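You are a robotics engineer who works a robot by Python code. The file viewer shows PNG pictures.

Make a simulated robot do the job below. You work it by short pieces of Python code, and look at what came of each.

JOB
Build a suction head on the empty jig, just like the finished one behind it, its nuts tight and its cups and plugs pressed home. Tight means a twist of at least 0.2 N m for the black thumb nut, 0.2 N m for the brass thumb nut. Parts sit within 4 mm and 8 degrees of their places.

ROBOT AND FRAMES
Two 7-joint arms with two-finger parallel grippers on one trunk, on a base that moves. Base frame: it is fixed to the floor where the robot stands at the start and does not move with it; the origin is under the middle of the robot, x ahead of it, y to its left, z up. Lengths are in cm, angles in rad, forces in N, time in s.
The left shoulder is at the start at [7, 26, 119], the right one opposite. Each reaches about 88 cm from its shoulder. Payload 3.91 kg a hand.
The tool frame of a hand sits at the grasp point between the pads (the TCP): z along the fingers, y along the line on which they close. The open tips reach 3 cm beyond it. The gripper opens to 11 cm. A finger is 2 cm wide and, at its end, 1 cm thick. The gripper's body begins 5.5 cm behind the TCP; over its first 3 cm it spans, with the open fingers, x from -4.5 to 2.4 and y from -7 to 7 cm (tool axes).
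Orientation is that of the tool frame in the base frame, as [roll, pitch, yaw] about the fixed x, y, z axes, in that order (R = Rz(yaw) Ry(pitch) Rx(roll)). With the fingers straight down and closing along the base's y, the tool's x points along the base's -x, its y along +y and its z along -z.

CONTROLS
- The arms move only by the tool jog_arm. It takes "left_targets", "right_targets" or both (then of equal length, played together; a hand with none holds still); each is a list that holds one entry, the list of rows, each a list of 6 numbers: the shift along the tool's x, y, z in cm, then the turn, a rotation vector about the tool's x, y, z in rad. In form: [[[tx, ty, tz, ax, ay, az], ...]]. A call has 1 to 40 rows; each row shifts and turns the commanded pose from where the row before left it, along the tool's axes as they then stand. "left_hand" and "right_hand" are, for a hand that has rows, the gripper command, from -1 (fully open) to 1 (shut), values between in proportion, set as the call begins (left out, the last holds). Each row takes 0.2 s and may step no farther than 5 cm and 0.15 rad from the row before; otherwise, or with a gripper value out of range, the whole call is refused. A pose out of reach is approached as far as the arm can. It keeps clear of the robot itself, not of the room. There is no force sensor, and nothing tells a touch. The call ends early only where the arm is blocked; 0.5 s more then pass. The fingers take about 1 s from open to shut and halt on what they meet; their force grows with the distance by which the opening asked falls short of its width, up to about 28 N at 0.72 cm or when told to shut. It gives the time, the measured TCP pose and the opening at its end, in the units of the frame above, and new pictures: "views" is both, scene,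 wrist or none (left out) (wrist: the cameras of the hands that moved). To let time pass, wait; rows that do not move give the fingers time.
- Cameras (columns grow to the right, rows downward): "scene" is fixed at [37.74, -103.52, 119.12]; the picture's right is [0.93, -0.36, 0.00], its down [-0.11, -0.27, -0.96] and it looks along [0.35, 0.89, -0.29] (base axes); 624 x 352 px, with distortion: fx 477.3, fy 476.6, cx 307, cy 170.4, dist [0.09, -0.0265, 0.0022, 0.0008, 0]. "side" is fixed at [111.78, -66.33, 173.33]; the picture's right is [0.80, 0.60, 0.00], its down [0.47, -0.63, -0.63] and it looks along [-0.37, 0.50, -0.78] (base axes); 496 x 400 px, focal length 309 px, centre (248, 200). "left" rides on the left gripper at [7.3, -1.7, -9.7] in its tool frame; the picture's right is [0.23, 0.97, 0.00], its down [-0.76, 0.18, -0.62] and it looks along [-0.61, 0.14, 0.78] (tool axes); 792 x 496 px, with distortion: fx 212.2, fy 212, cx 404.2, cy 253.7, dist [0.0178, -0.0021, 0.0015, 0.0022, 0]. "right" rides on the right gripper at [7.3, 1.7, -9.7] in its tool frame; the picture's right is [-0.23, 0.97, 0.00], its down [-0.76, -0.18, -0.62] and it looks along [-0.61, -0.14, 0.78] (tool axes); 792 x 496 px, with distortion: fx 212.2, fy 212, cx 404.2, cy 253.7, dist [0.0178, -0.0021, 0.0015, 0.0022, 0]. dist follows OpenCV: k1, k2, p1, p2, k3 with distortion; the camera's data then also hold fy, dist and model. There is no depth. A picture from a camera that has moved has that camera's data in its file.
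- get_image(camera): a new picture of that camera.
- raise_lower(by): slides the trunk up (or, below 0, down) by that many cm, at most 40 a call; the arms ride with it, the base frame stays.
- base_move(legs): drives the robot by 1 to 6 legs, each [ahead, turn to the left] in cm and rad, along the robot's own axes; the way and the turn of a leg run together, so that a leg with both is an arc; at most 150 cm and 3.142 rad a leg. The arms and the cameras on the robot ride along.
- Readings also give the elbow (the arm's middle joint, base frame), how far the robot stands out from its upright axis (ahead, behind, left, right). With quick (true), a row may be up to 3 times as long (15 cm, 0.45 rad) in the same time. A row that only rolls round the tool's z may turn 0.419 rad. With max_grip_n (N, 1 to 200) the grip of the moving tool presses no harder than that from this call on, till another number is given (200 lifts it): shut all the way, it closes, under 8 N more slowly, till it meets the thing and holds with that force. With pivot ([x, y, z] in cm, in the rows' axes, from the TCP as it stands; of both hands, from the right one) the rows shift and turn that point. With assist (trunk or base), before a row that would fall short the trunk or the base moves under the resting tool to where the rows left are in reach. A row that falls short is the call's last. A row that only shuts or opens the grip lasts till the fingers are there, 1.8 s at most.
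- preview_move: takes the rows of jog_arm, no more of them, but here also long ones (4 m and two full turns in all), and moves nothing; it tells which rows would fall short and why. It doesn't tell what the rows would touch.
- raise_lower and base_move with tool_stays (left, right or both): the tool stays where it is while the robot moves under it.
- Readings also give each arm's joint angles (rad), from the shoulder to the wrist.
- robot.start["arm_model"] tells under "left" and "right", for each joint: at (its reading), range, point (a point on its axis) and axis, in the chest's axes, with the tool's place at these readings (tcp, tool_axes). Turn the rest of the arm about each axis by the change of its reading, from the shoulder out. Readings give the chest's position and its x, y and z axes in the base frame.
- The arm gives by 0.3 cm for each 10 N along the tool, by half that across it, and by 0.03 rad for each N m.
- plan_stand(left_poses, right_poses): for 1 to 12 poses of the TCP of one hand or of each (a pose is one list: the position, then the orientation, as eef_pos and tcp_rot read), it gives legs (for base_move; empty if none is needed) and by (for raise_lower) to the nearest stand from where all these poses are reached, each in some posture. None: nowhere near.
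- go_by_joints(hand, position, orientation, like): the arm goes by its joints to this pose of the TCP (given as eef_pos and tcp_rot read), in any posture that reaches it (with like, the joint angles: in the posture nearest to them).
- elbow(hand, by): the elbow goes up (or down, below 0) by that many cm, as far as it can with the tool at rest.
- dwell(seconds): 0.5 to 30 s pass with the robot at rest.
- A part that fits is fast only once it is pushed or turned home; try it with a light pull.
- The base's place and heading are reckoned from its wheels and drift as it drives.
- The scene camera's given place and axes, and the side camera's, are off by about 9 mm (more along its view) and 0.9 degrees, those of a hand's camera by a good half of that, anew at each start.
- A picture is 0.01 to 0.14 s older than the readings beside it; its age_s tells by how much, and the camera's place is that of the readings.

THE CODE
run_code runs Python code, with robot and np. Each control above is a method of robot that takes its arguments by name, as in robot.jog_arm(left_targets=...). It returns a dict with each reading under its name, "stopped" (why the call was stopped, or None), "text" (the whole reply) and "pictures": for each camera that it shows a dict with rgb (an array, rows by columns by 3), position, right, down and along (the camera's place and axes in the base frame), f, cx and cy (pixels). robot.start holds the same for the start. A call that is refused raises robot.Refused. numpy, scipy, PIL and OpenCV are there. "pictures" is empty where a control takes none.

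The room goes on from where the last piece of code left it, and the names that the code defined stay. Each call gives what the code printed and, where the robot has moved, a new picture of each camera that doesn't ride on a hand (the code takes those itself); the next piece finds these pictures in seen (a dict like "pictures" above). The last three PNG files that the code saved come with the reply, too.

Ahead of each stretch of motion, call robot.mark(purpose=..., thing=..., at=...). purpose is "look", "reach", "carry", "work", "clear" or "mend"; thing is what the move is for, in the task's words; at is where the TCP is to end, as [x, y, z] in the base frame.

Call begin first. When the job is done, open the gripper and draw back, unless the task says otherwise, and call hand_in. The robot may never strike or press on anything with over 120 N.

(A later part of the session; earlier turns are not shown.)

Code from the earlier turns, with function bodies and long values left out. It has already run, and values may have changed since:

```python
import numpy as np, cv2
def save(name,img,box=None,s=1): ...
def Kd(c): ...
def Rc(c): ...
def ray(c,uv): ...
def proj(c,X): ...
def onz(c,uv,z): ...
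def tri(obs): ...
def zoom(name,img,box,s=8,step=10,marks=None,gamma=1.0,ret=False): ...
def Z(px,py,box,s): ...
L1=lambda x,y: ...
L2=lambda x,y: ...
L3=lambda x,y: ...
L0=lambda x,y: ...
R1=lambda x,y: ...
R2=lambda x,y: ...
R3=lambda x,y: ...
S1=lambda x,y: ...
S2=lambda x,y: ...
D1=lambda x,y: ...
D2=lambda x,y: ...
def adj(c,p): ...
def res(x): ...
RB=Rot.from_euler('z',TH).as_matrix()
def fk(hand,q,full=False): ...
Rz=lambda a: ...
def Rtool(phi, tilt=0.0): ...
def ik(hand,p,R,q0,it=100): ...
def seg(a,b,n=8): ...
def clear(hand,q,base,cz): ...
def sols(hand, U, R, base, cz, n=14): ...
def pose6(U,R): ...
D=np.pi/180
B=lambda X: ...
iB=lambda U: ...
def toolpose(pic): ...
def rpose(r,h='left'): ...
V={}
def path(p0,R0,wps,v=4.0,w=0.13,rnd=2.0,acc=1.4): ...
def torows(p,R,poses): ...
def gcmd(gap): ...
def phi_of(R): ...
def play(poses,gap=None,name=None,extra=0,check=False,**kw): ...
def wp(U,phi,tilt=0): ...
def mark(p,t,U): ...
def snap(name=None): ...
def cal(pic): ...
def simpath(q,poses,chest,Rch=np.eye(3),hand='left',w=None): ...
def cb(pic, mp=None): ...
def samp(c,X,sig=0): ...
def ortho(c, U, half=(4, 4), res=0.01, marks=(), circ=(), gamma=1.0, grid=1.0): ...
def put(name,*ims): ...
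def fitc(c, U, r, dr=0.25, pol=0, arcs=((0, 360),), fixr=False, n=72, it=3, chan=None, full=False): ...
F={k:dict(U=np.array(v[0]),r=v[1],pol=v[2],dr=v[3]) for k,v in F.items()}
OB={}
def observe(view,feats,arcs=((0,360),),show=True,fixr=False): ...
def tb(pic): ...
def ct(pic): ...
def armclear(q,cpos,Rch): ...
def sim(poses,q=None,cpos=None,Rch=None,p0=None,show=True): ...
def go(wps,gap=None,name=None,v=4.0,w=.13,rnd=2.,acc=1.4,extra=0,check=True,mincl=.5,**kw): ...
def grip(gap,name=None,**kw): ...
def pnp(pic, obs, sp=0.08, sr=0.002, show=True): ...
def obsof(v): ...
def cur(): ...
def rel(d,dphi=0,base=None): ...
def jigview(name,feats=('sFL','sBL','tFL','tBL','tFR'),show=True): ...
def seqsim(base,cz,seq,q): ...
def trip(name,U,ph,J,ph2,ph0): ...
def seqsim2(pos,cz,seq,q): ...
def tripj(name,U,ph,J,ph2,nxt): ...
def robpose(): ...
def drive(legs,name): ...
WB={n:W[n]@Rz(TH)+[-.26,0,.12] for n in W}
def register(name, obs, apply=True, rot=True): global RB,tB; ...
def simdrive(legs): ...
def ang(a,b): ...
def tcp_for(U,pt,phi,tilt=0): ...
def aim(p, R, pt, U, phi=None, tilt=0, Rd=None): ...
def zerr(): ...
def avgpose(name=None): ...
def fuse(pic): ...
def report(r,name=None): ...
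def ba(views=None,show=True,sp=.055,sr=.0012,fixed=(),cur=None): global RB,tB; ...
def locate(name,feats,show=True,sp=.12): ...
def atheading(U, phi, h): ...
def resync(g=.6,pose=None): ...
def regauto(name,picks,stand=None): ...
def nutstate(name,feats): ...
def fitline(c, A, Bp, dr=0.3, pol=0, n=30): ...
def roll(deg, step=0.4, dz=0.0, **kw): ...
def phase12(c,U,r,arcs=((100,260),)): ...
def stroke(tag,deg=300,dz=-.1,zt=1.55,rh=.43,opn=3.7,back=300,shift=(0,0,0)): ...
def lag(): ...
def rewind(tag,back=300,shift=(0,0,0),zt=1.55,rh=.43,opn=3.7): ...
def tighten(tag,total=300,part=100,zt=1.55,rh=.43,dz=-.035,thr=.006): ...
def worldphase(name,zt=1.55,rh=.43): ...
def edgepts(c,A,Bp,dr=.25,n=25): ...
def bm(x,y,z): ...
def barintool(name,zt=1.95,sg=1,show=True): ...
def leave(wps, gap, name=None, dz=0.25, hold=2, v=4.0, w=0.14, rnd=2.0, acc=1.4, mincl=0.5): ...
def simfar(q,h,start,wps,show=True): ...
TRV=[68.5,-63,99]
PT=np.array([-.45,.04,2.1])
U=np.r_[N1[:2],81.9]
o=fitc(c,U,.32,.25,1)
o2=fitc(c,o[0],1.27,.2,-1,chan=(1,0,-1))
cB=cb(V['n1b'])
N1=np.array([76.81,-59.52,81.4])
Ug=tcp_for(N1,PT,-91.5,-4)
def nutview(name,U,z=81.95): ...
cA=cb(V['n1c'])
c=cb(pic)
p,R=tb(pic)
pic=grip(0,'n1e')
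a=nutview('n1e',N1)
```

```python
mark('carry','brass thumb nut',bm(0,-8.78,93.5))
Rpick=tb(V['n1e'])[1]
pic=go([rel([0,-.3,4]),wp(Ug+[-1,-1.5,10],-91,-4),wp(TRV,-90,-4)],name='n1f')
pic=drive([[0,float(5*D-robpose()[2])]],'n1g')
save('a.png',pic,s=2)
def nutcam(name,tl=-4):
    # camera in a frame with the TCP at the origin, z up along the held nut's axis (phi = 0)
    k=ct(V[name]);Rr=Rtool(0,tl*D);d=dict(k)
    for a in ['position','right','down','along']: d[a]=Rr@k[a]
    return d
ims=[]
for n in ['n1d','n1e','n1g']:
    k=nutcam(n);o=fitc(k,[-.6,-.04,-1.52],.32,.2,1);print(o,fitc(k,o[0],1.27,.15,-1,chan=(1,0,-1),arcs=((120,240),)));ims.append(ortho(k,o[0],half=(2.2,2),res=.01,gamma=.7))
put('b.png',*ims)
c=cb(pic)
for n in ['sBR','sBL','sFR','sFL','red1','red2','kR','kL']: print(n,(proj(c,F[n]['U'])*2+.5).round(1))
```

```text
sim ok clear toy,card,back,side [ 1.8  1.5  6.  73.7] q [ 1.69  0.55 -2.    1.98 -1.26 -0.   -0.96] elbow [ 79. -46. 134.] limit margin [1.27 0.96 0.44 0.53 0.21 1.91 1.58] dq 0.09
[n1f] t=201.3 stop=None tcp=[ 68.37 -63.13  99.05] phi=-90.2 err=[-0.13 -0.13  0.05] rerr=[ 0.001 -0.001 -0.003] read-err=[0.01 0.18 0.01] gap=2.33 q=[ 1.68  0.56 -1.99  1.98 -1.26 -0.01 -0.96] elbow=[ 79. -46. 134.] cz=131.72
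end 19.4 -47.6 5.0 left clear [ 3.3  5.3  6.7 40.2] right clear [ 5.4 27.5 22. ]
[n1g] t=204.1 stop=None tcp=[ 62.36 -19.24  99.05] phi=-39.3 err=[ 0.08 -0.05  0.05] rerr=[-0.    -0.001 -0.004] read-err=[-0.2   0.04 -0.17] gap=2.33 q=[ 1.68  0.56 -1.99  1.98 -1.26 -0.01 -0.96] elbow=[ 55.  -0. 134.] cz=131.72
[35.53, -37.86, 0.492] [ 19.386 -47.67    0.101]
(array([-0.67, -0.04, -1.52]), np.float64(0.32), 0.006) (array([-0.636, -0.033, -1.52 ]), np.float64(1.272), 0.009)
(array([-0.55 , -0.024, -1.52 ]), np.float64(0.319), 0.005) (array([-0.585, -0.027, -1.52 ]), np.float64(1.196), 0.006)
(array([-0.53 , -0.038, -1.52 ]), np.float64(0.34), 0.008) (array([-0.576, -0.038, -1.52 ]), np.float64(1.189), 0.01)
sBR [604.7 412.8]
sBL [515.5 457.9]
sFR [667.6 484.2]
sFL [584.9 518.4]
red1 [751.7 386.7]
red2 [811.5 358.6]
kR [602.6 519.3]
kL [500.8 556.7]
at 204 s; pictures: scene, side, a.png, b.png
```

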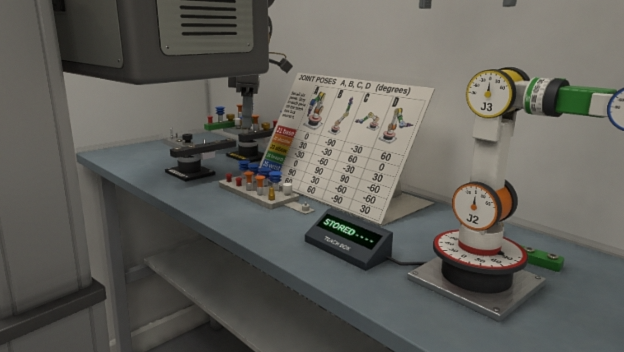

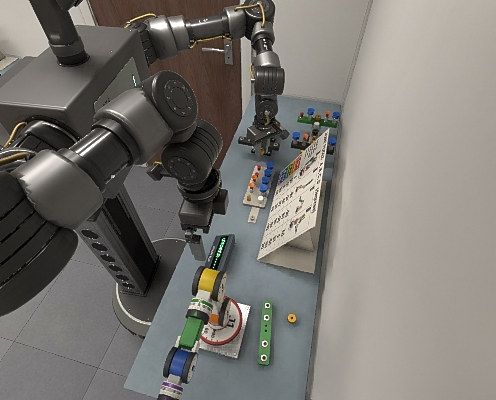

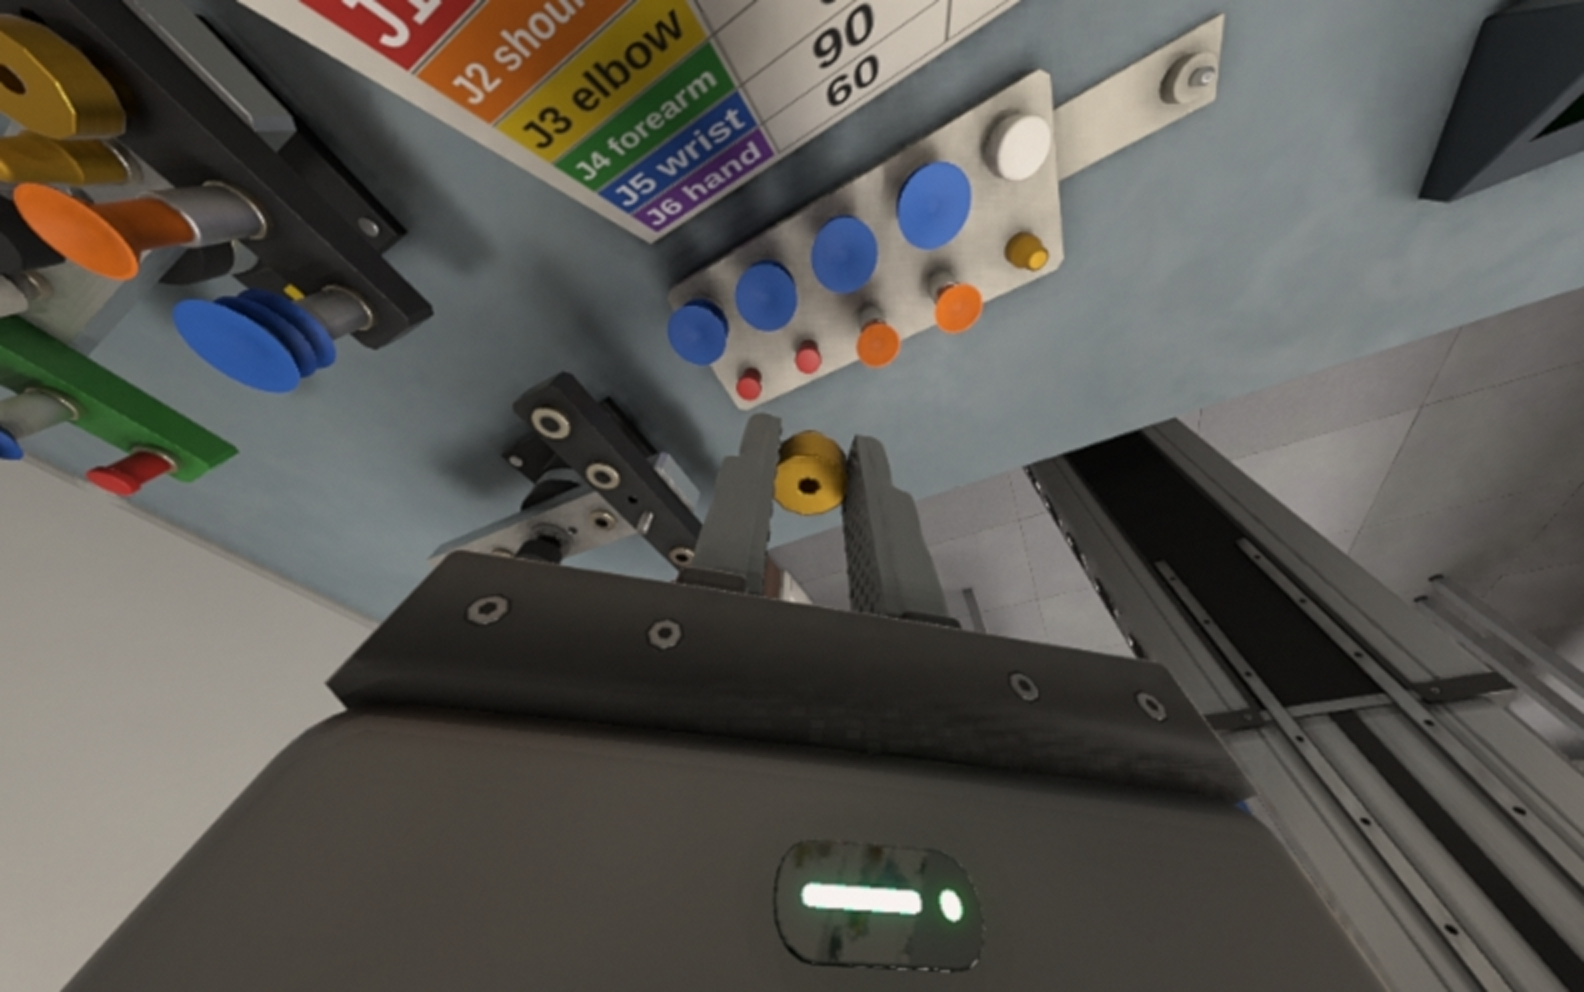

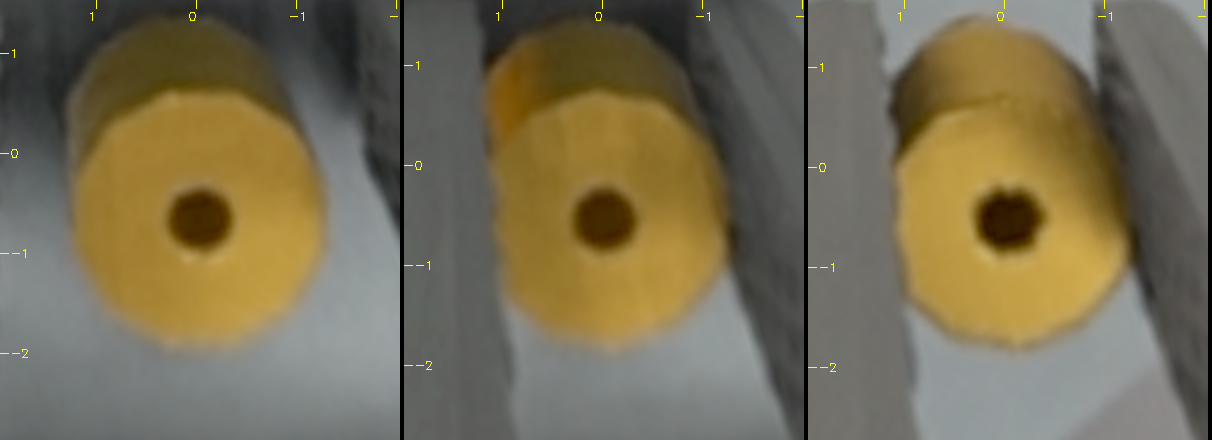

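```python
register('n1g',[(F['sBL']['U'],L0(516,461)),(F['red1']['U'],L0(749,386)),(F['red2']['U'],L0(808,358)),(F['kR']['U'],L0(603,520)),(F['tFR']['U'],L0(369,227))])
observe('n1g',['sBL','red1','red2','kR','tFR']);register('n1g',obsof('n1g'))
good=[]
for n,pic in V.items():
    try:
        c=cb(pic);k=ct(pic)
    except Exception: continue
    X=np.array([80.1,-3.5,91.9]);Y=(X-c['position'])@Rc(c)
    if Y[2]<1: continue
    uv=proj(c,X)
    if 20<uv[0]<770 and 20<uv[1]<270: good.append(n);print(n,uv.round(0),c['position'].round(0),end='; ')
```

```text
register [-0.087  0.248  0.015 -0.001  0.075 -0.105  0.    -0.    -0.   ] res [[0.8, -0.1], [0.1, 0.4], [-0.1, -0.0], [0.1, 0.1], [-0.4, -0.1]]
n1g sBL [62.258  6.865 81.056] 0.452 0.008 d [0.06 0.03]
n1g red1 [ 60.208 -13.768  83.2  ] 0.762 0.012 d [-0.07  0.1 ]
n1g red2 [ 60.139 -17.949  83.2  ] 0.749 0.011 d [-0.16  0.09]
n1g kR [58.415 -2.243 88.5  ] 0.38 0.011 d [-0.02  0.12]
n1g tFR [76.444  0.569 81.065] 0.43 0.01 d [-0.04 -0.11]
register [-0.05   0.093 -0.008 -0.001  0.03  -0.035  0.    -0.001 -0.001] res [[0.1, 0.0], [0.2, 0.3], [-0.1, -0.0], [0.2, -0.2], [-0.3, -0.0]]
s0 [388. 253.] [ 56.   3. 124.]; t1 [414. 265.] [ 59.   8. 109.]; bm8 [320. 226.] [60. -5. 99.]; bm9 [322. 227.] [60. -5. 99.]; k4_180 [435. 251.] [ 64.   7. 102.];
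at 204 s; pictures: none, as the robot has not moved
```

```python
ims=[];obs=[]
for n in ['t1','bm8','k4_180','n1g']:
    c=cb(V[n]);uv=proj(c,[80.1,-3.5,91.5]).astype(int);print(n,uv)
    ims.append(zoom('',V[n],(uv[0]-25,uv[1]-30,uv[0]+25,uv[1]+30),s=8,gamma=.7,ret=True))
    if n!='n1g':
        o=fitc(c,[80.1,-3.5,91.88],1.27,.3,-1,chan=(1,0,-1));o=fitc(c,o[0],.32,.2,1);print(o);obs.append((c,proj(c,o[0])))
put('a.png',*ims)
zoom('b.png',V['n1g'],(0,0,220,210),s=5,gamma=.7)
c=cb(V['n1g']);obs.append((c,L0(8,80)))
print(tri(obs))
```

```text
t1 [572 107]
(array([80.44 , -3.443, 91.88 ]), np.float64(0.274), 0.007)
bm8 [ 80 132]
(array([79.918, -3.583, 91.88 ]), np.float64(0.44), 0.015)
k4_180 [683  98]
(array([80.506, -3.371, 91.88 ]), np.float64(0.425), 0.031)
n1g [ 8 38]
(array([ 69.836,   0.926, 100.712]), [array([  84.5, -101.6]), array([17522., -5692.]), array([-1374526.7,   185890.4]), array([ 29.2, 256.8])])
at 204 s; pictures: a.png, b.png
```

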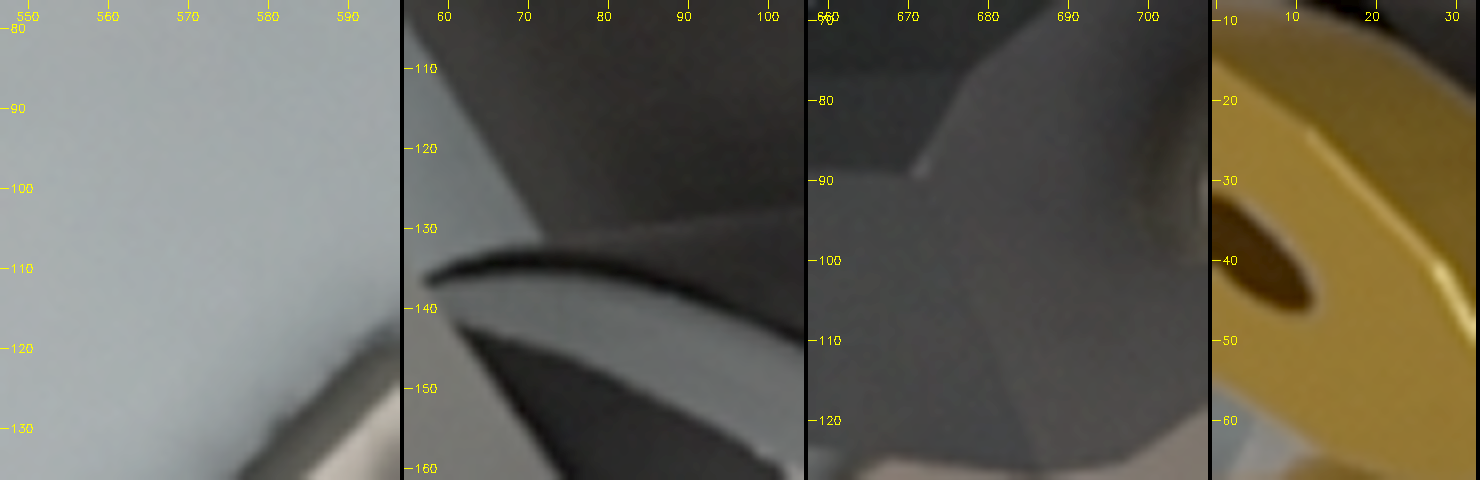

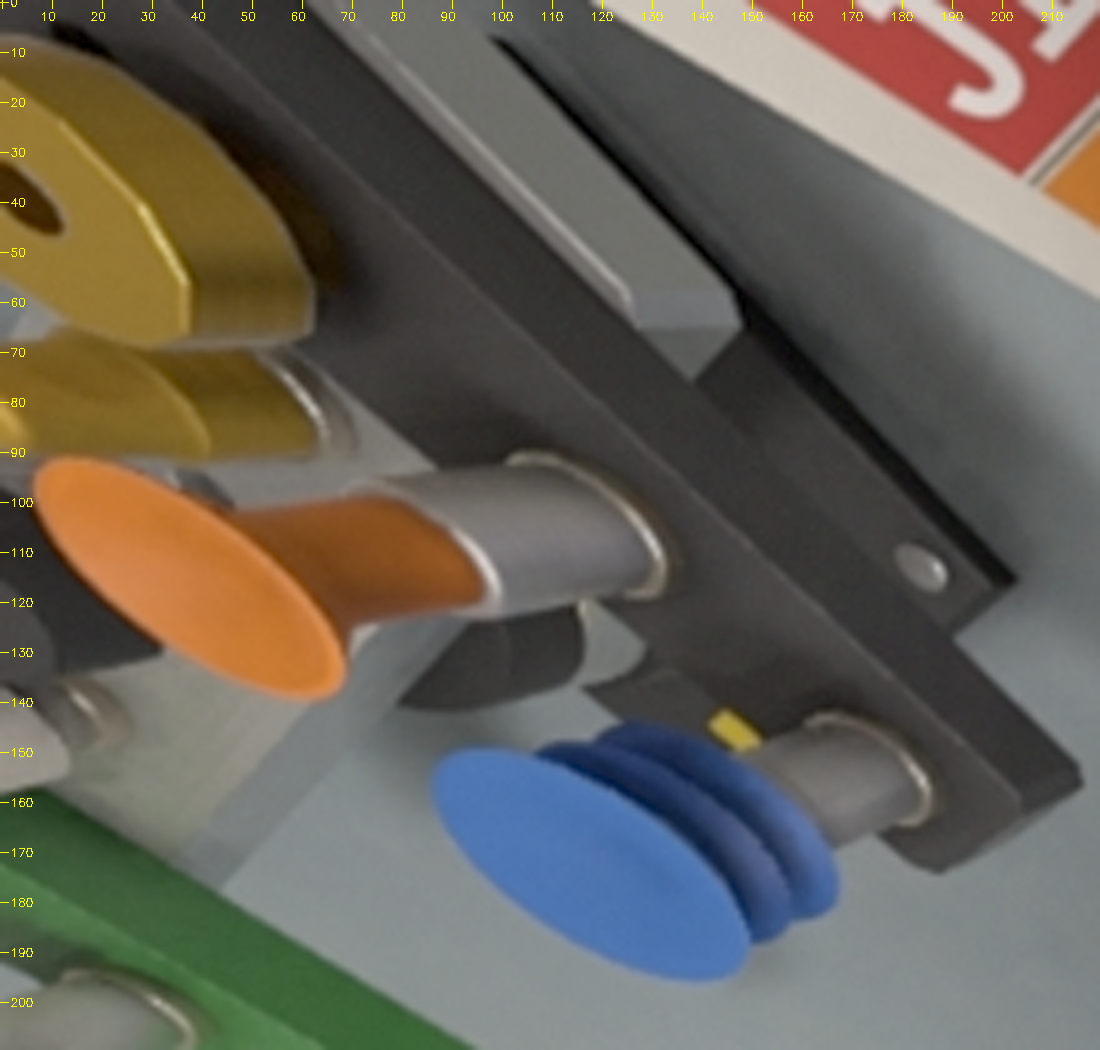

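```python
c11,_,_=locate('bb11',['sFR','sFL','kR','kL','red1','red2'])
for n,x in [('b1',-7.2),('b2',-3.6),('b3',3.6),('b4',7.2)]:
    U,r,e=fitc(c11,bm(x,-8.78,90.0),.44,.25,1);F[n]=dict(U=U,r=.445,pol=1,dr=.25);print(n,U.round(3),r,e)
STR=np.r_[np.mean([F[n]['U'][:2] for n in ['b1','b2','b3','b4']],0),91.08];print(STR)
HN=Rtool(0,-4*D).T@np.array([-.50,-.035,-3.52]);print(HN)
resync(.5)
Uh=tcp_for(STR+[0,0,1.9],HN,-40,-4)
pic=go([wp(Uh+[.5,-1.5,1.5],-40,-4),wp(Uh,-40,-4)],name='n1h')
save('a.png',pic,s=2)
observe('n1h',['b1','b2','b3','b4','kR','kL','sBL','sBR','red1','red2'])
```

```text
pnp [ 0.019 -0.084  0.038  0.     0.     0.002] res [[0.2, -0.1], [-0.0, -0.2], [-0.4, 0.1], [-0.1, -0.1], [0.0, 0.1], [0.2, 0.2]] tool [58.341 -6.556 97.039] phi 178.6 z axis [ 0.     0.002 -1.   ]
b1 [51.131 -6.368 90.   ] 0.465 0.008
b2 [54.736 -6.442 90.   ] 0.452 0.005
b3 [61.97  -6.607 90.   ] 0.446 0.005
b4 [65.58  -6.683 90.   ] 0.443 0.006
[58.354 -6.525 91.08 ]
[-0.253  0.035  3.546]
sim ok clear toy,card,back,side [48.1 10.8 19.1 30.8] q [ 1.67  0.88 -2.08  1.99 -1.22 -0.09 -1.29] elbow [ 47.   9. 133.] limit margin [1.27 0.98 0.49 0.5  0.21 1.92 1.71] dq 0.09
[n1h] t=205.6 stop=None tcp=[58.74 -6.81 96.43] phi=-40.3 err=[-0.02  0.01 -0.07] rerr=[-0.001  0.003 -0.004] read-err=[-0.05  0.2   0.01] gap=2.33 q=[ 1.71  0.88 -2.12  2.   -1.2  -0.07 -1.28] elbow=[ 47.   8. 133.] cz=131.04
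n1h b1 [51.192 -6.451 90.   ] 0.574 0.019 d [ 0.06 -0.08]
n1h b2 [54.563 -6.699 90.   ] 0.425 0.03 d [-0.17 -0.26]
n1h b3 [61.755 -6.526 90.   ] 0.428 0.005 d [-0.22  0.08]
n1h b4 [65.358 -6.622 90.   ] 0.449 0.008 d [-0.22  0.06]
n1h kR [58.327 -2.306 88.5  ] 0.43 0.003 d [-0.11  0.05]
n1h kL [58.541  6.92  88.5  ] 0.448 0.008 d [-0.14  0.08]
n1h sBL [62.094  6.855 81.056] 0.441 0.011 d [-0.1   0.02]
n1h sBR [62.083 -2.312 80.986] 0.456 0.008 d [-0.15  0.07]
n1h red1 [ 60.162 -13.798  83.2  ] 0.762 0.014 d [-0.12  0.07]
n1h red2 [ 60.171 -17.988  83.2  ] 0.759 0.015 d [-0.13  0.05]
at 206 s; pictures: scene, side, a.png
```

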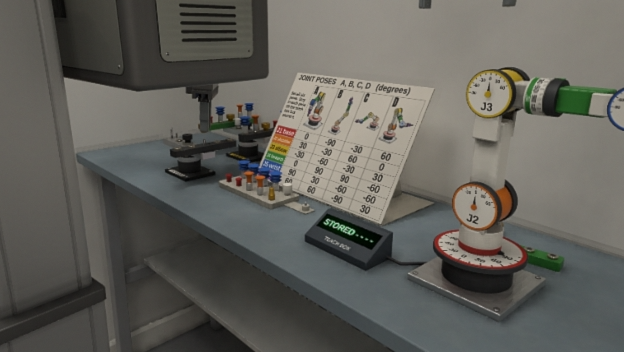

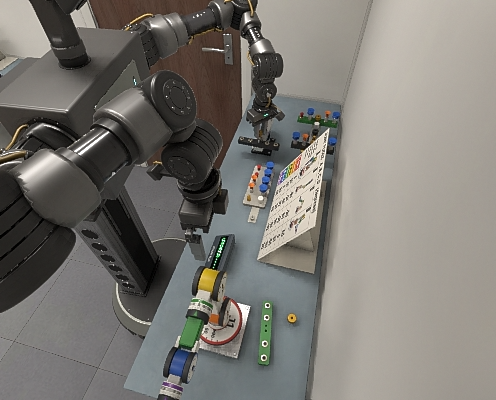

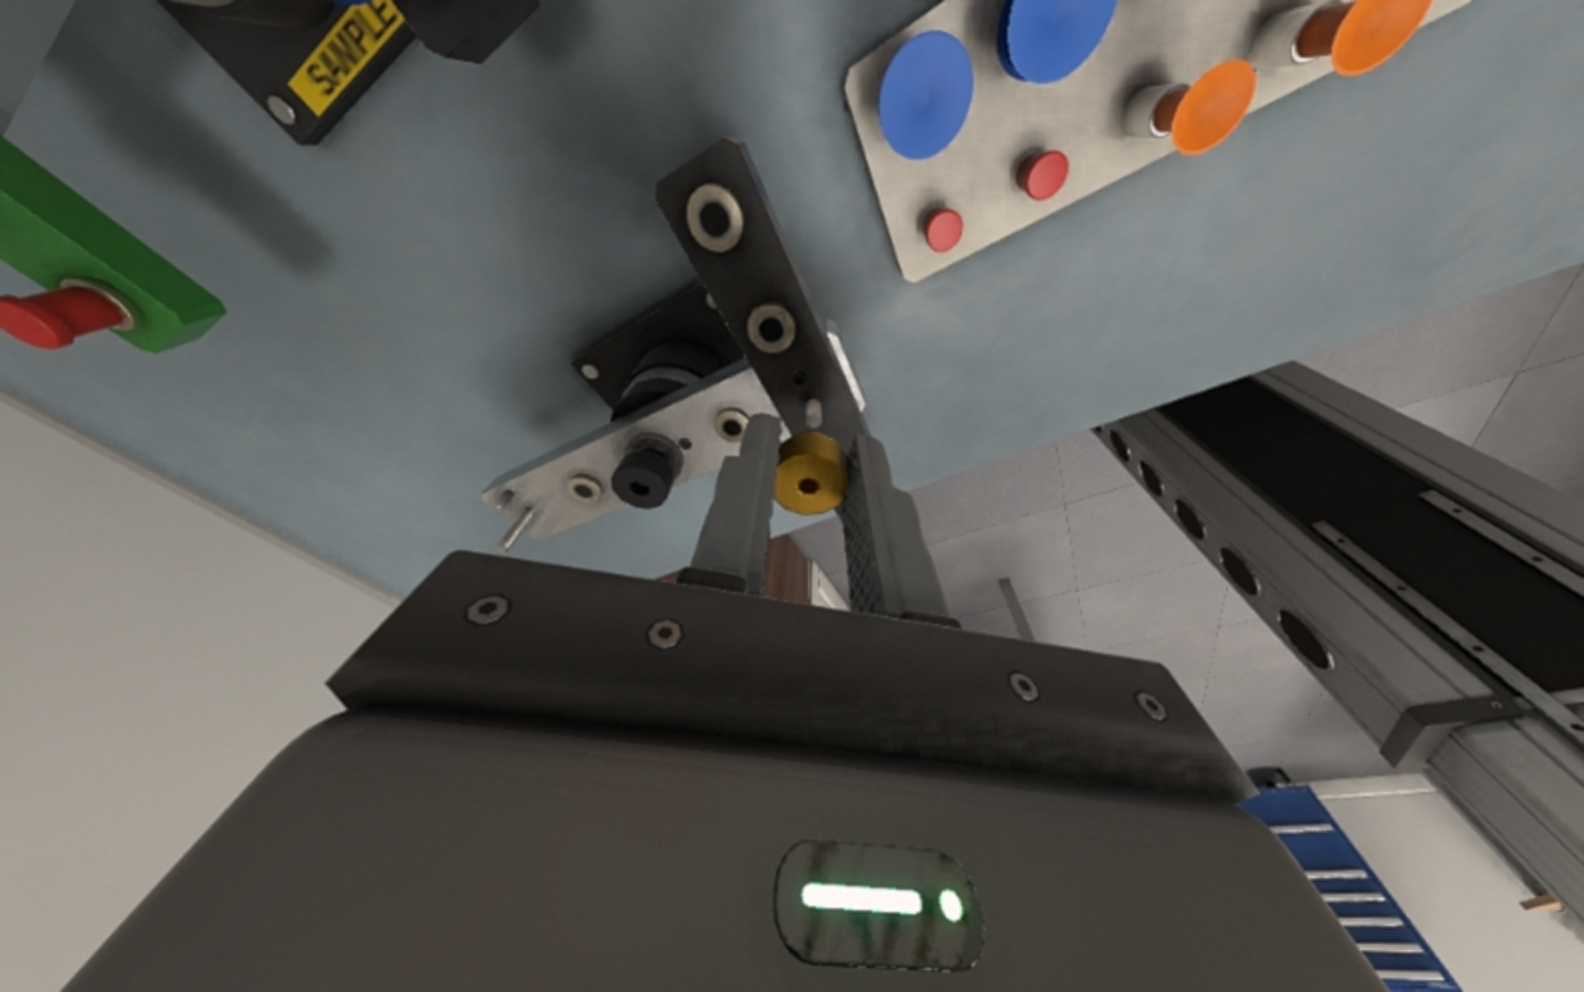

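```python
for n in ['b1','b2','sBR']: OB.pop(('n1h',n),None)
FE=['b3','b4','kR','kL','sBL','red1','red2','tFL']
observe('n1h',FE,show=False);register('n1h',obsof('n1h'))
c,p,R=locate('n1h',FE)
print('nut bottom',p+R@HN,'err',p+R@HN-STR)
th=np.linspace(0,2*np.pi,12,endpoint=False);ring=lambda U,r:np.array(U)+r*np.c_[np.cos(th),np.sin(th),0*th]
mk=np.r_[ring(STR,.3),ring([STR[0],STR[1],89.55],.3),ring([STR[0]+1.41,STR[1]-.03,89.55],.27)]
k=nutcam('n1h')
mk2=np.r_[proj(k,ring([-.5,-.035,-1.48],1.27)),proj(k,ring([-.5,-.035,-2.68],1.27))]
put('a.png',zoom('',V['n1h'],(380,175,430,265),s=12,marks=np.r_[proj(c,mk),mk2],gamma=.6,ret=True),zoom('',V['n1h'],(380,175,430,265),s=12,gamma=.6,ret=True))
```

```text
register [-0.163  0.064 -0.003 -0.     0.014 -0.015 -0.001 -0.    -0.   ] res [[0.0, -1.0], [-0.2, -1.3], [0.2, 0.2], [0.2, -0.5], [0.1, 0.0], [0.3, 0.6], [-0.1, 0.8], [-0.3, 0.4]]
pnp [ 0.004  0.005 -0.024 -0.002 -0.    -0.001] res [[-0.0, -1.0], [-0.2, -1.3], [0.2, 0.1], [0.2, -0.6], [0.1, -0.0], [0.3, 0.6], [-0.1, 0.9], [-0.3, 0.3]] tool [58.882 -6.781 96.47 ] phi -40.05 z axis [-0.058  0.045 -0.997]
nut bottom [58.462 -6.485 92.952] err [0.107 0.04  1.872]
at 206 s; pictures: a.png
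```

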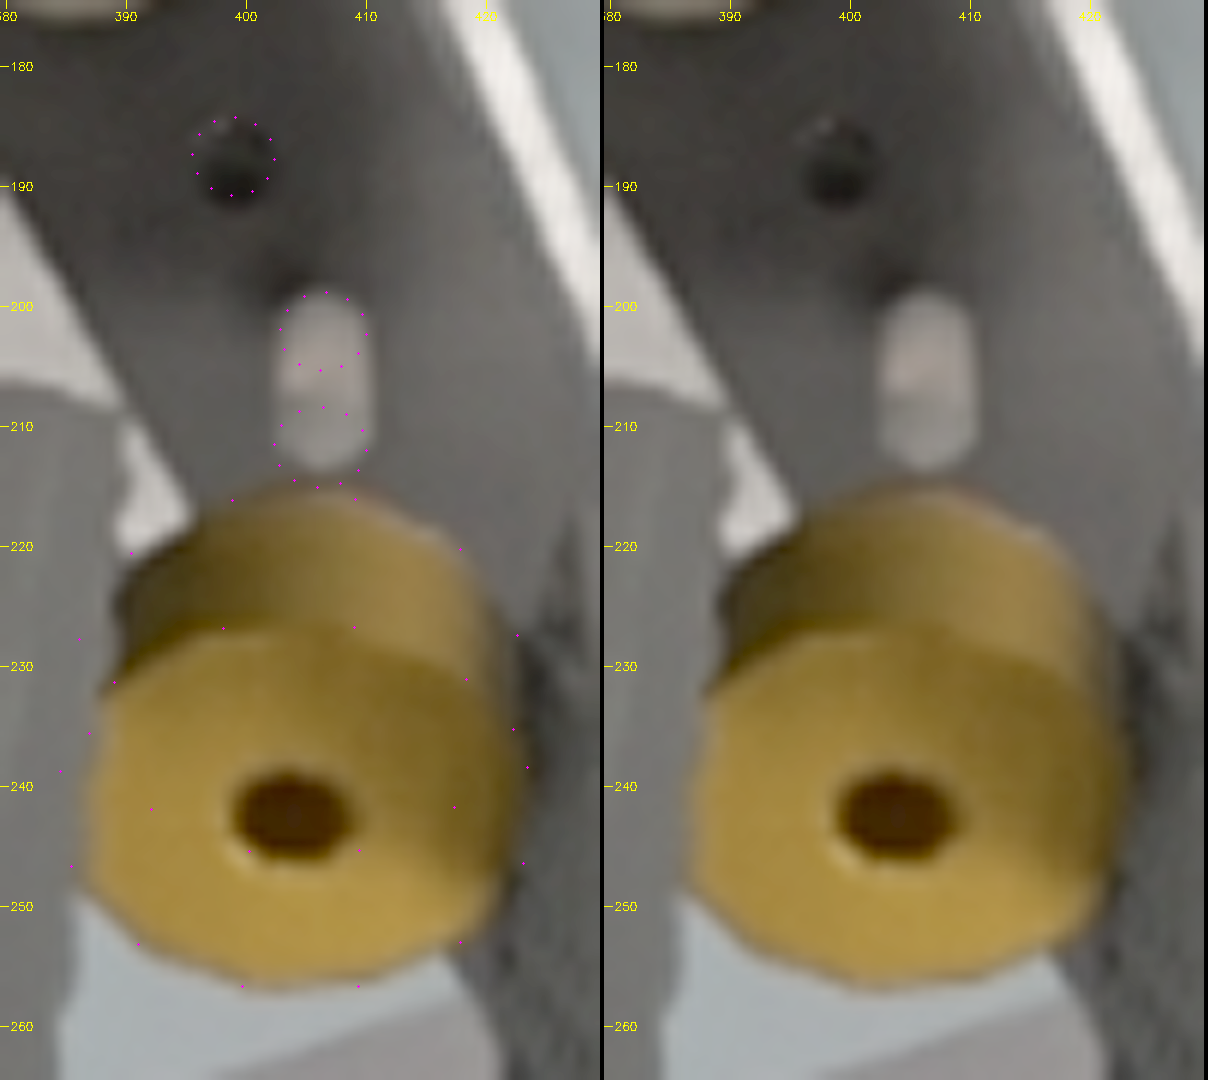

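```python
for n in ['b3','b4']: globals()['o_'+n]=OB.pop(('n1h',n))
FX=['kR','kL','sBL','red1','red2','tFL']
c,p,R=locate('n1h',FX)
c6,_,_=locate('bb6',['sFR','sFL','kR','kL','red1','red2'])
for n in ['b3','b4']:
    print(n,tri([(c,globals()['o_'+n]),(c11,proj(c11,F[n]['U']))]))
o=fitc(c,np.r_[STR[:2],90.92],.3,.15,-1,arcs=((40,240),),fixr=True);print(o)
print(tri([(c,proj(c,o[0])),(c6,np.array([460.2,226.4]))]))
oh=fitc(c,[STR[0]+1.41,STR[1]-.03,89.55],.27,.15,1);print(oh)
zoom('a.png',V['bb11'],(390,185,420,225),s=20,gamma=.6,marks=proj(c11,np.r_[ring(np.r_[STR[:2],90.92],.3),ring([STR[0],STR[1],89.55],.3)]))
```

```text
pnp [ 0.043  0.068  0.027  0.    -0.002 -0.   ] res [[0.0, -0.1], [-0.0, -0.7], [0.0, -0.1], [0.3, 0.0], [-0.0, 0.1], [-0.2, 0.4]] tool [58.818 -6.771 96.458] phi -40.13 z axis [-0.055  0.045 -0.998]
pnp [-0.012  0.018 -0.03   0.001  0.001  0.002] res [[0.1, 0.1], [0.1, -0.1], [-0.2, 0.2], [-0.0, 0.0], [0.0, -0.0], [-0.0, -0.1]] tool [ 58.208 -10.882  95.51 ] phi 178.37 z axis [ 0.001 -0.002 -1.   ]
b3 (array([61.893, -6.609, 90.122]), [array([ 0.1, -0. ]), array([0.1, 0. ])])
b4 (array([65.475, -6.691, 90.122]), [array([ 0., -0.]), array([0., 0.])])
(array([58.35 , -6.557, 90.92 ]), 0.3, 0.009)
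(array([58.333, -6.534, 90.895]), [array([-0.2,  0.1]), array([-0.2, -0. ])])
(array([59.627, -6.537, 89.55 ]), np.float64(0.283), 0.013)
at 206 s; pictures: a.png
```

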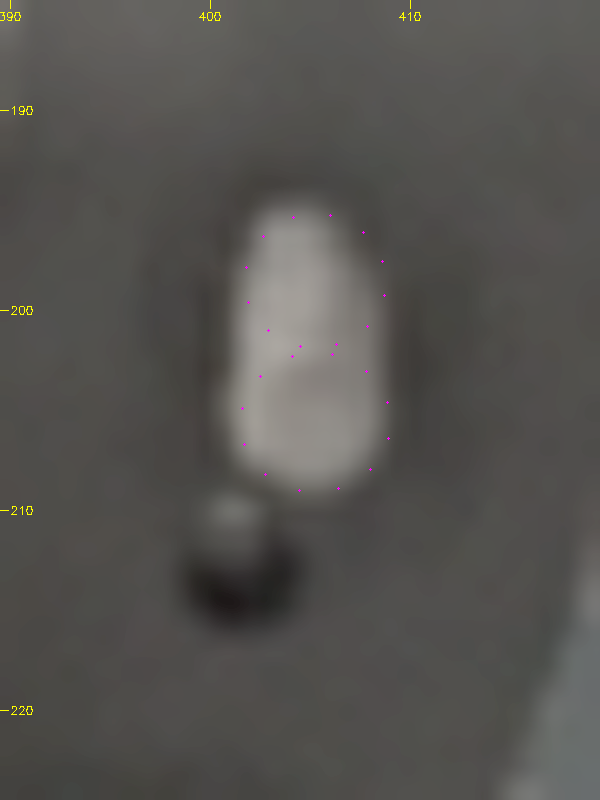

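```python
STR=np.array([58.34,-6.55,90.9])
F['b3']['U']=np.array([61.893,-6.609,90.12]);F['b4']['U']=np.array([65.475,-6.691,90.12])
for n in ['b1','b2']: F[n]['U']=fitc(c11,np.r_[F[n]['U'][:2],90.12],.44,.2,1)[0]
print([F[n]['U'].round(3) for n in ['b1','b2','b3','b4']])
FE=['b3','b4','kL','sBL','red1','red2','tFL']
OB.pop(('n1h','kR'))
c,p,R=locate('n1h',FE);e=p+R@HN-STR;print(e)
pic=go([rel([-e[0],-e[1],-e[2]+.35])],name='n1i',v=1.5,acc=.7)
c,p,R=locate('n1i',FE);e=p+R@HN-STR;print(e)
zoom('a.png',V['n1i'],(380,175,430,265),s=12,marks=proj(c,np.r_[ring(STR,.3),ring([STR[0],STR[1],89.7],.3)]),gamma=.6)
print(fitc(nutcam('n1i'),[-.5,-.035,-1.48],.32,.2,1))
```

```text
[array([51.13 , -6.381, 90.12 ]), array([54.71 , -6.454, 90.12 ]), array([61.893, -6.609, 90.12 ]), array([65.475, -6.691, 90.12 ])]
pnp [ 0.051  0.066  0.022  0.    -0.002 -0.   ] res [[-0.0, -0.7], [0.0, -0.1], [0.2, 0.0], [-0.0, 0.1], [-0.2, 0.4], [0.1, -0.0], [-0.0, -0.0]] tool [58.818 -6.777 96.462] phi -40.13 z axis [-0.055  0.045 -0.997]
[0.066 0.069 2.043]
sim ok clear toy,card,back,side [59.6 11.8 22.3 31. ] q [ 1.67  0.86 -2.13  1.98 -1.17 -0.1  -1.29] elbow [ 48.   8. 132.] limit margin [1.26 1.27 0.44 0.52 0.27 1.91 1.72] dq 0.02
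[n1i] t=206.6 stop=None tcp=[59.02 -7.06 94.78] phi=-40.0 err=[ 0.15 -0.1  -0.03] rerr=[ 0.    -0.001 -0.003] read-err=[-0.11  0.06  0.03] gap=2.33 q=[ 1.67  0.87 -2.12  1.98 -1.17 -0.1  -1.29] elbow=[ 48.   8. 132.] cz=131.04
pnp [-0.031  0.1    0.14  -0.002 -0.003  0.002] res [[-0.0, -0.1], [0.0, -0.1], [-0.1, -0.8], [0.1, -0.1], [0.2, 0.1], [-0.0, 0.2], [-0.1, 0.4]] tool [58.83  -6.889 94.771] phi -40.19 z axis [-0.054  0.047 -0.997]
[ 0.082 -0.038  0.352]
(array([-0.507, -0.018, -1.48 ]), np.float64(0.326), 0.005)
at 207 s; pictures: scene, side, a.png
```

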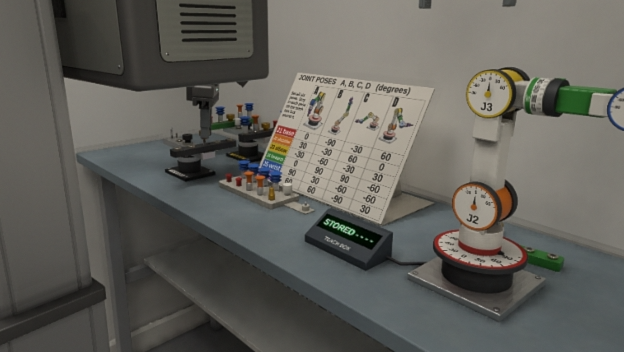

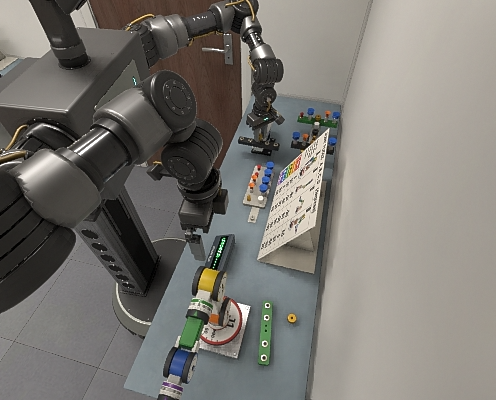

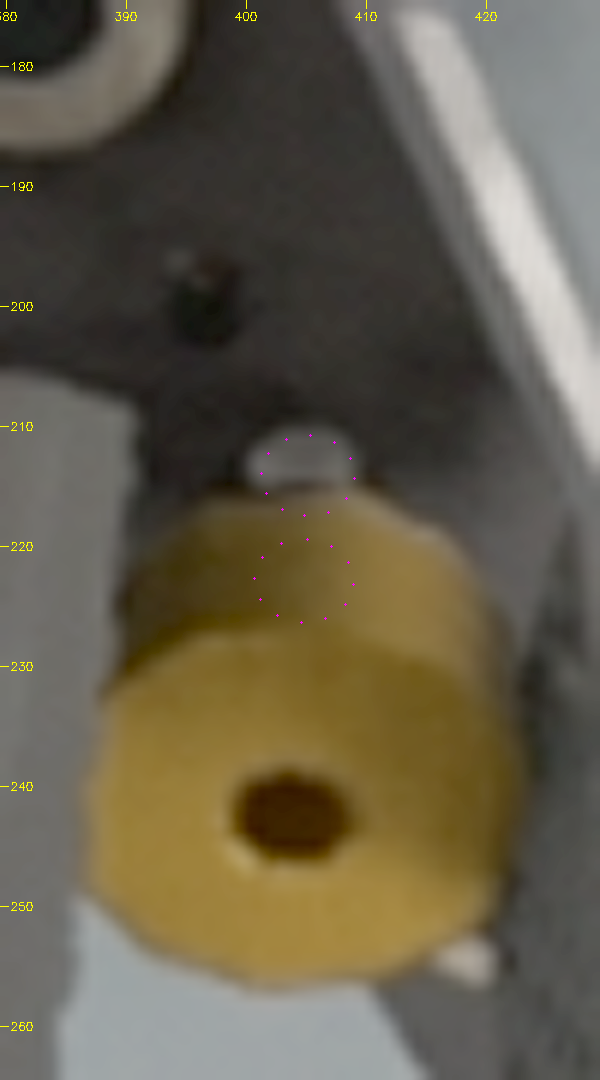

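```python
pic=play([rel([-.06,.03,-.2]),rel([-.06,.03,-.5]),rel([-.06,.03,-.72])],name='n1j')
c,p,R=locate('n1j',FE);e=p+R@HN-STR;print(e,'zerr',zerr())
print(fitc(nutcam('n1j'),[-.5,-.035,-1.48],.32,.2,1))
```

```text
[n1j] t=207.4 stop=None tcp=[58.67 -6.93 93.94] phi=-39.9 err=[-0.14  0.   -0.14] rerr=[ 0.     0.    -0.002] read-err=[0.02 0.11 0.14] gap=2.33 q=[ 1.65  0.87 -2.12  1.97 -1.16 -0.12 -1.3 ] elbow=[ 48.   8. 131.] cz=131.04
pnp [ 0.     0.005 -0.005 -0.001 -0.002  0.002] res [[0.0, -0.1], [-0.0, -0.1], [-0.0, -0.8], [0.1, -0.1], [0.2, 0.3], [-0.0, 0.3], [-0.1, 0.3]] tool [58.688 -6.849 94.026] phi -40.12 z axis [-0.054  0.046 -0.998]
[-0.061 -0.    -0.394] zerr -0.07524160204609132
(array([-0.508, -0.019, -1.48 ]), np.float64(0.325), 0.005)
at 207 s; pictures: scene, side
```

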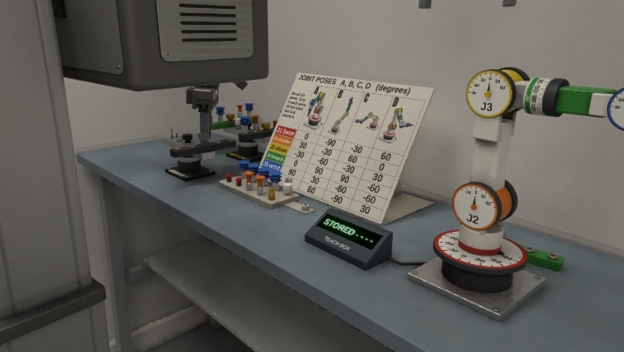

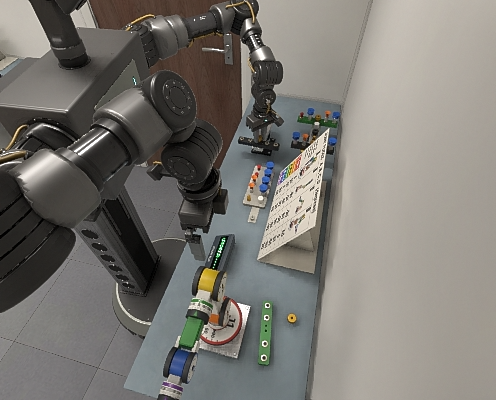

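```python
mark('work','brass thumb nut',[58.34,-6.55,93.3])
def about(pt,dphi,d,base=None):
    U,R=cur() if base is None else base;c_=U+R@pt;Rn=Rz(dphi*D)@R
    return (iB(c_+np.array(d,float)-Rn@pt),RB@Rn)
ps=[about(HN,0,[.02,0,-.25]),about(HN,-3,[.02,0,-.45])]+[about(HN,a,[.02,0,-.55]) for a in (-9,-17,-25,-33,-41,-49,-57,-65,-70)]
sim(ps)
pic=play(ps,name='n1k',check=True)
c,p,R=locate('n1k',['b3','b4','red1','red2']);e=p+R@HN-STR;print(e,'zerr',zerr(),'lag',lag())
print(fitc(nutcam('n1k'),[-.5,-.035,-1.48],.32,.2,1))
save('a.png',pic,s=2)
```

```text
sim ok clear toy,card,back,side [55.6 11.3 22.3 31.1] q [ 1.69  0.86 -2.21  2.04 -1.08 -0.23 -2.47] elbow [ 48.   8. 132.] limit margin [1.28 1.25 0.35 0.47 0.31 1.78 0.53] dq 0.01
[n1k] t=210.1 stop=None tcp=[58.23 -7.26 93.56] phi=-109.9 err=[-0.05 -0.14  0.03] rerr=[ 0.001 -0.004 -0.002] read-err=[0.03 0.08 0.18] gap=2.35 q=[ 1.64  0.89 -2.13  2.05 -1.14 -0.24 -2.48] elbow=[ 47.   9. 131.] cz=131.07
pnp [ 0.073  0.068  0.149 -0.     0.    -0.001] res [[0.3, 0.2], [-0.1, -0.1], [0.6, -0.6], [-0.7, 0.1]] tool [58.187 -7.062 93.587] phi -109.86 z axis [ 0.028  0.066 -0.997]
[-0.002 -0.028 -0.833] zerr 0.11436990874534558 lag -0.0015749704523651965
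(array([-0.514, -0.017, -1.48 ]), np.float64(0.32), 0.005)
at 210 s; pictures: scene, side, a.png
```

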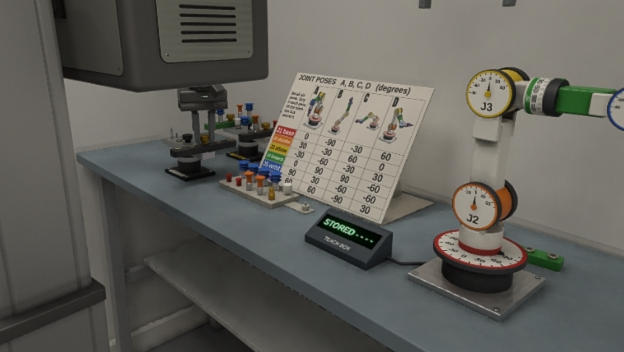

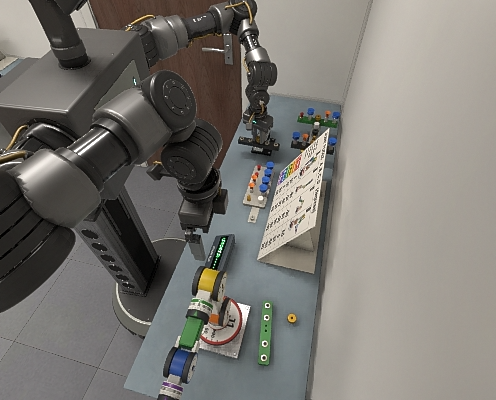

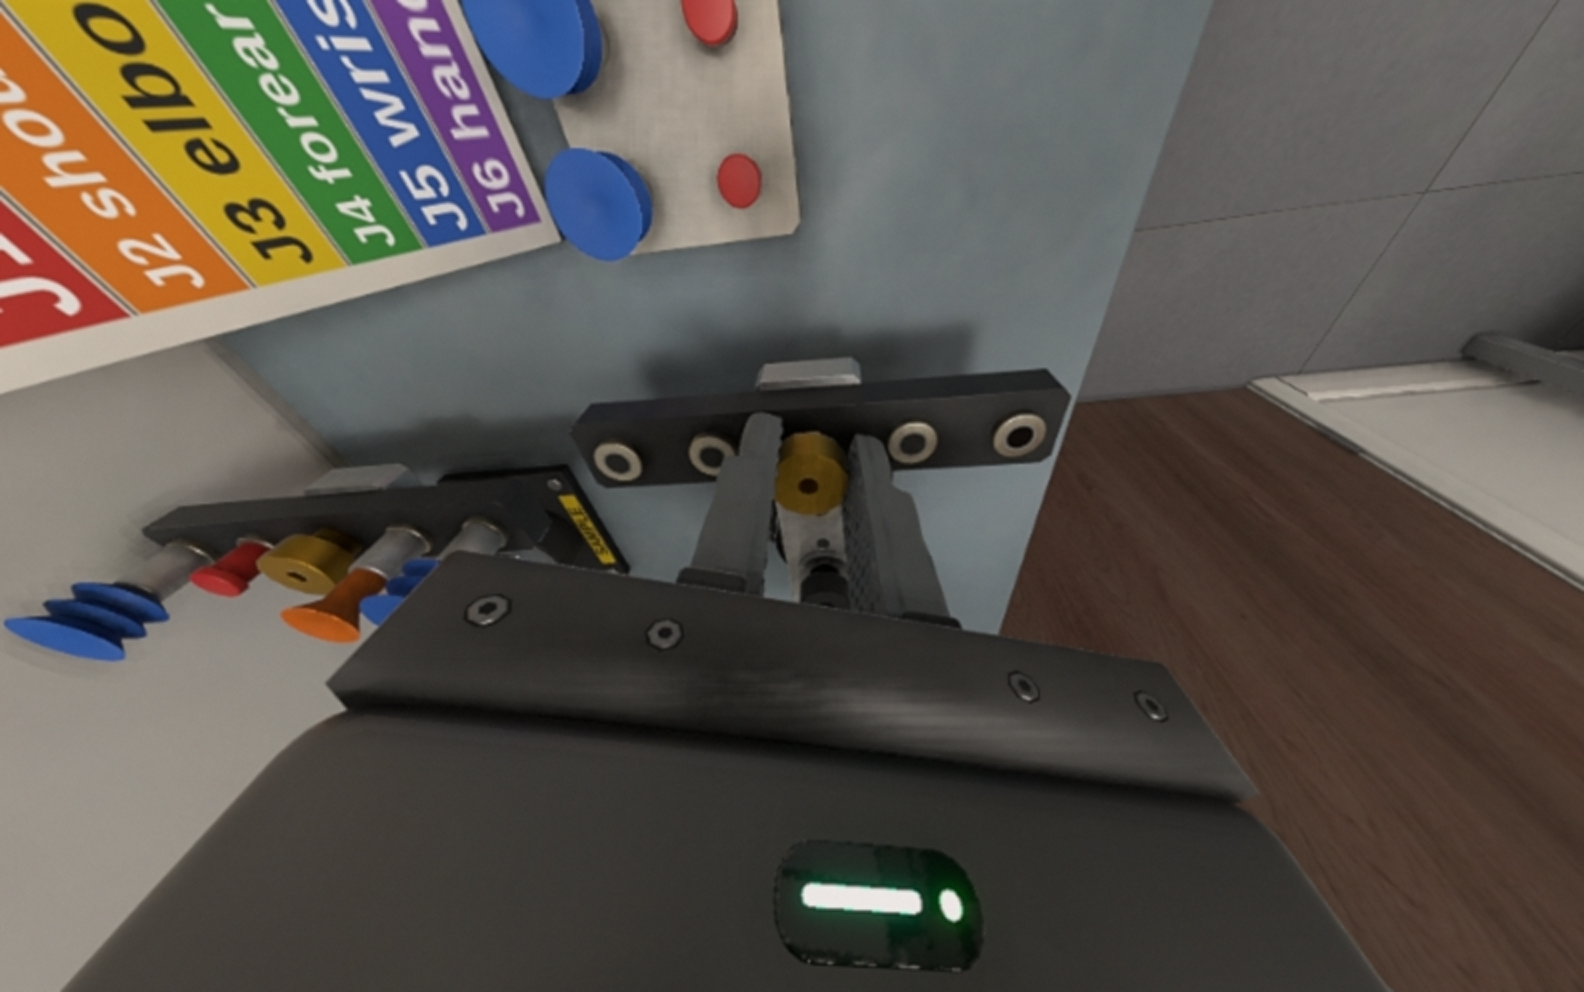

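```python
FE=['b1','b2','b4','red1','tFR']
c,p,R=locate('n1k',FE);print(p+R@HN-STR)
t=aim(p,R,[0,.03,0],[STR[0],STR[1],93.72],-110,0)
t=(t[0]+[0,0,.1],t[1])   # the 1 mm of pressing goes off with the grip
ps=[rel([0,0,.08]),rel([0,0,.1])]+path(*rel([0,0,.1]),[t],1.,.04,0,.6)
print(len(ps))
pic=play(ps,gap=3.7,name='n1l')
c,p,R=locate('n1l',FE)
o=fitc(c,[STR[0],STR[1],92.1],.32,.25,1);print(o,'in tool',((o[0]-p)@R).round(3))
print(phase12(c,o[0],1.27,((0,360),)),phase12(c,o[0],1.27,((-30,170),)))
put('a.png',ortho(c,o[0],half=(2.5,2.5),res=.01,gamma=.7))
```

```text
pnp [ 0.1    0.106  0.096 -0.001 -0.     0.001] res [[0.1, -0.2], [-0.1, -0.4], [0.1, -0.6], [-1.4, 0.5], [0.0, 0.2], [0.1, 0.2], [-0.0, -0.0]] tool [58.163 -7.064 93.653] phi -109.97 z axis [ 0.027  0.067 -0.997]
[-0.028 -0.028 -0.766]
5
[n1l] t=212.0 stop=None tcp=[58.58 -6.62 93.74] phi=-110.0 err=[0.09 0.   0.03] rerr=[-0.001 -0.004 -0.002] read-err=[-0.1   0.04 -0.04] gap=3.74 q=[ 1.64  0.93 -2.12  2.   -1.1  -0.15 -2.57] elbow=[ 46.  10. 131.] cz=131.07
pnp [ 0.14  -0.283  0.079 -0.009 -0.001 -0.006] res [[-0.1, -0.5], [0.4, -0.3], [-0.3, 6.2], [0.5, 0.8], [-0.1, -0.0]] tool [58.398 -6.67  93.55 ] phi -109.7 z axis [ 0.007  0.006 -1.   ]
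(array([58.41 , -6.373, 92.1  ]), np.float64(0.385), 0.026) in tool [-0.271  0.095  1.452]
(np.float64(23.3), np.float64(0.025)) (np.float64(6.3), np.float64(0.008))
at 212 s; pictures: scene, side, a.png
```

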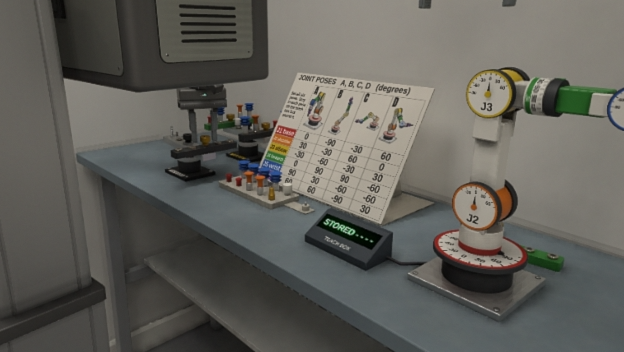

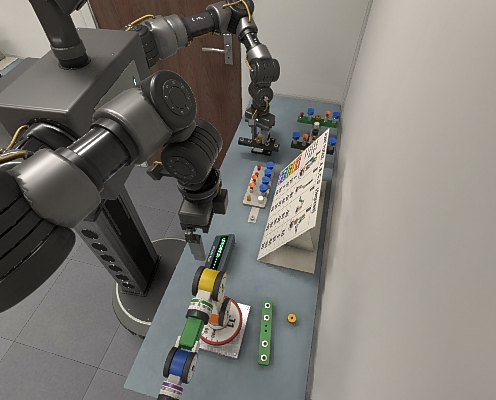

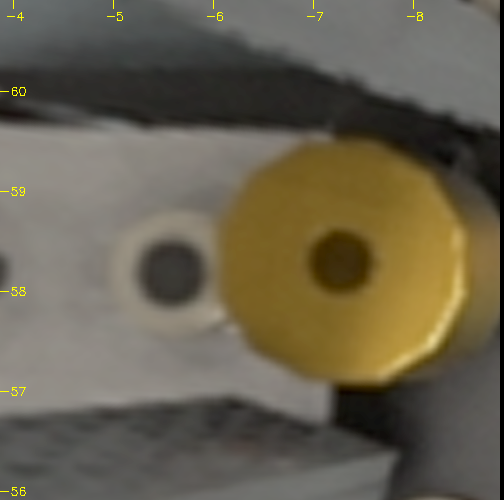

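```python
save('a.png',V['n1l'],s=2)
k=ct(V['n1l'])
for z in (1.6,2.0): 
    U=onz(k,proj(c,[58.3,-7.28,92.1]),z);print(z,fitc(k,U,.32,.2,1),fitc(k,U,1.27,.2,-1,chan=(1,0,-1),arcs=((100,260),)))
c0=cb(V['n1l'])
zoom('b.png',V['n1l'],(280,170,560,290),s=5,gamma=.7,marks=proj(c0,np.array([F[n]['U'] for n in ['b1','b2','b3','b4','kR']]+[np.r_[STR[:2],92.1]])))
```

```text
1.6 (array([ 0.526, -0.073,  1.6  ]), np.float64(0.326), 0.004) (array([ 0.467, -0.073,  1.6  ]), np.float64(1.203), 0.014)
2.0 (array([ 0.287, -0.013,  2.   ]), np.float64(0.338), 0.004) (array([ 0.226, -0.014,  2.   ]), np.float64(1.246), 0.014)
at 212 s; pictures: a.png, b.png
```

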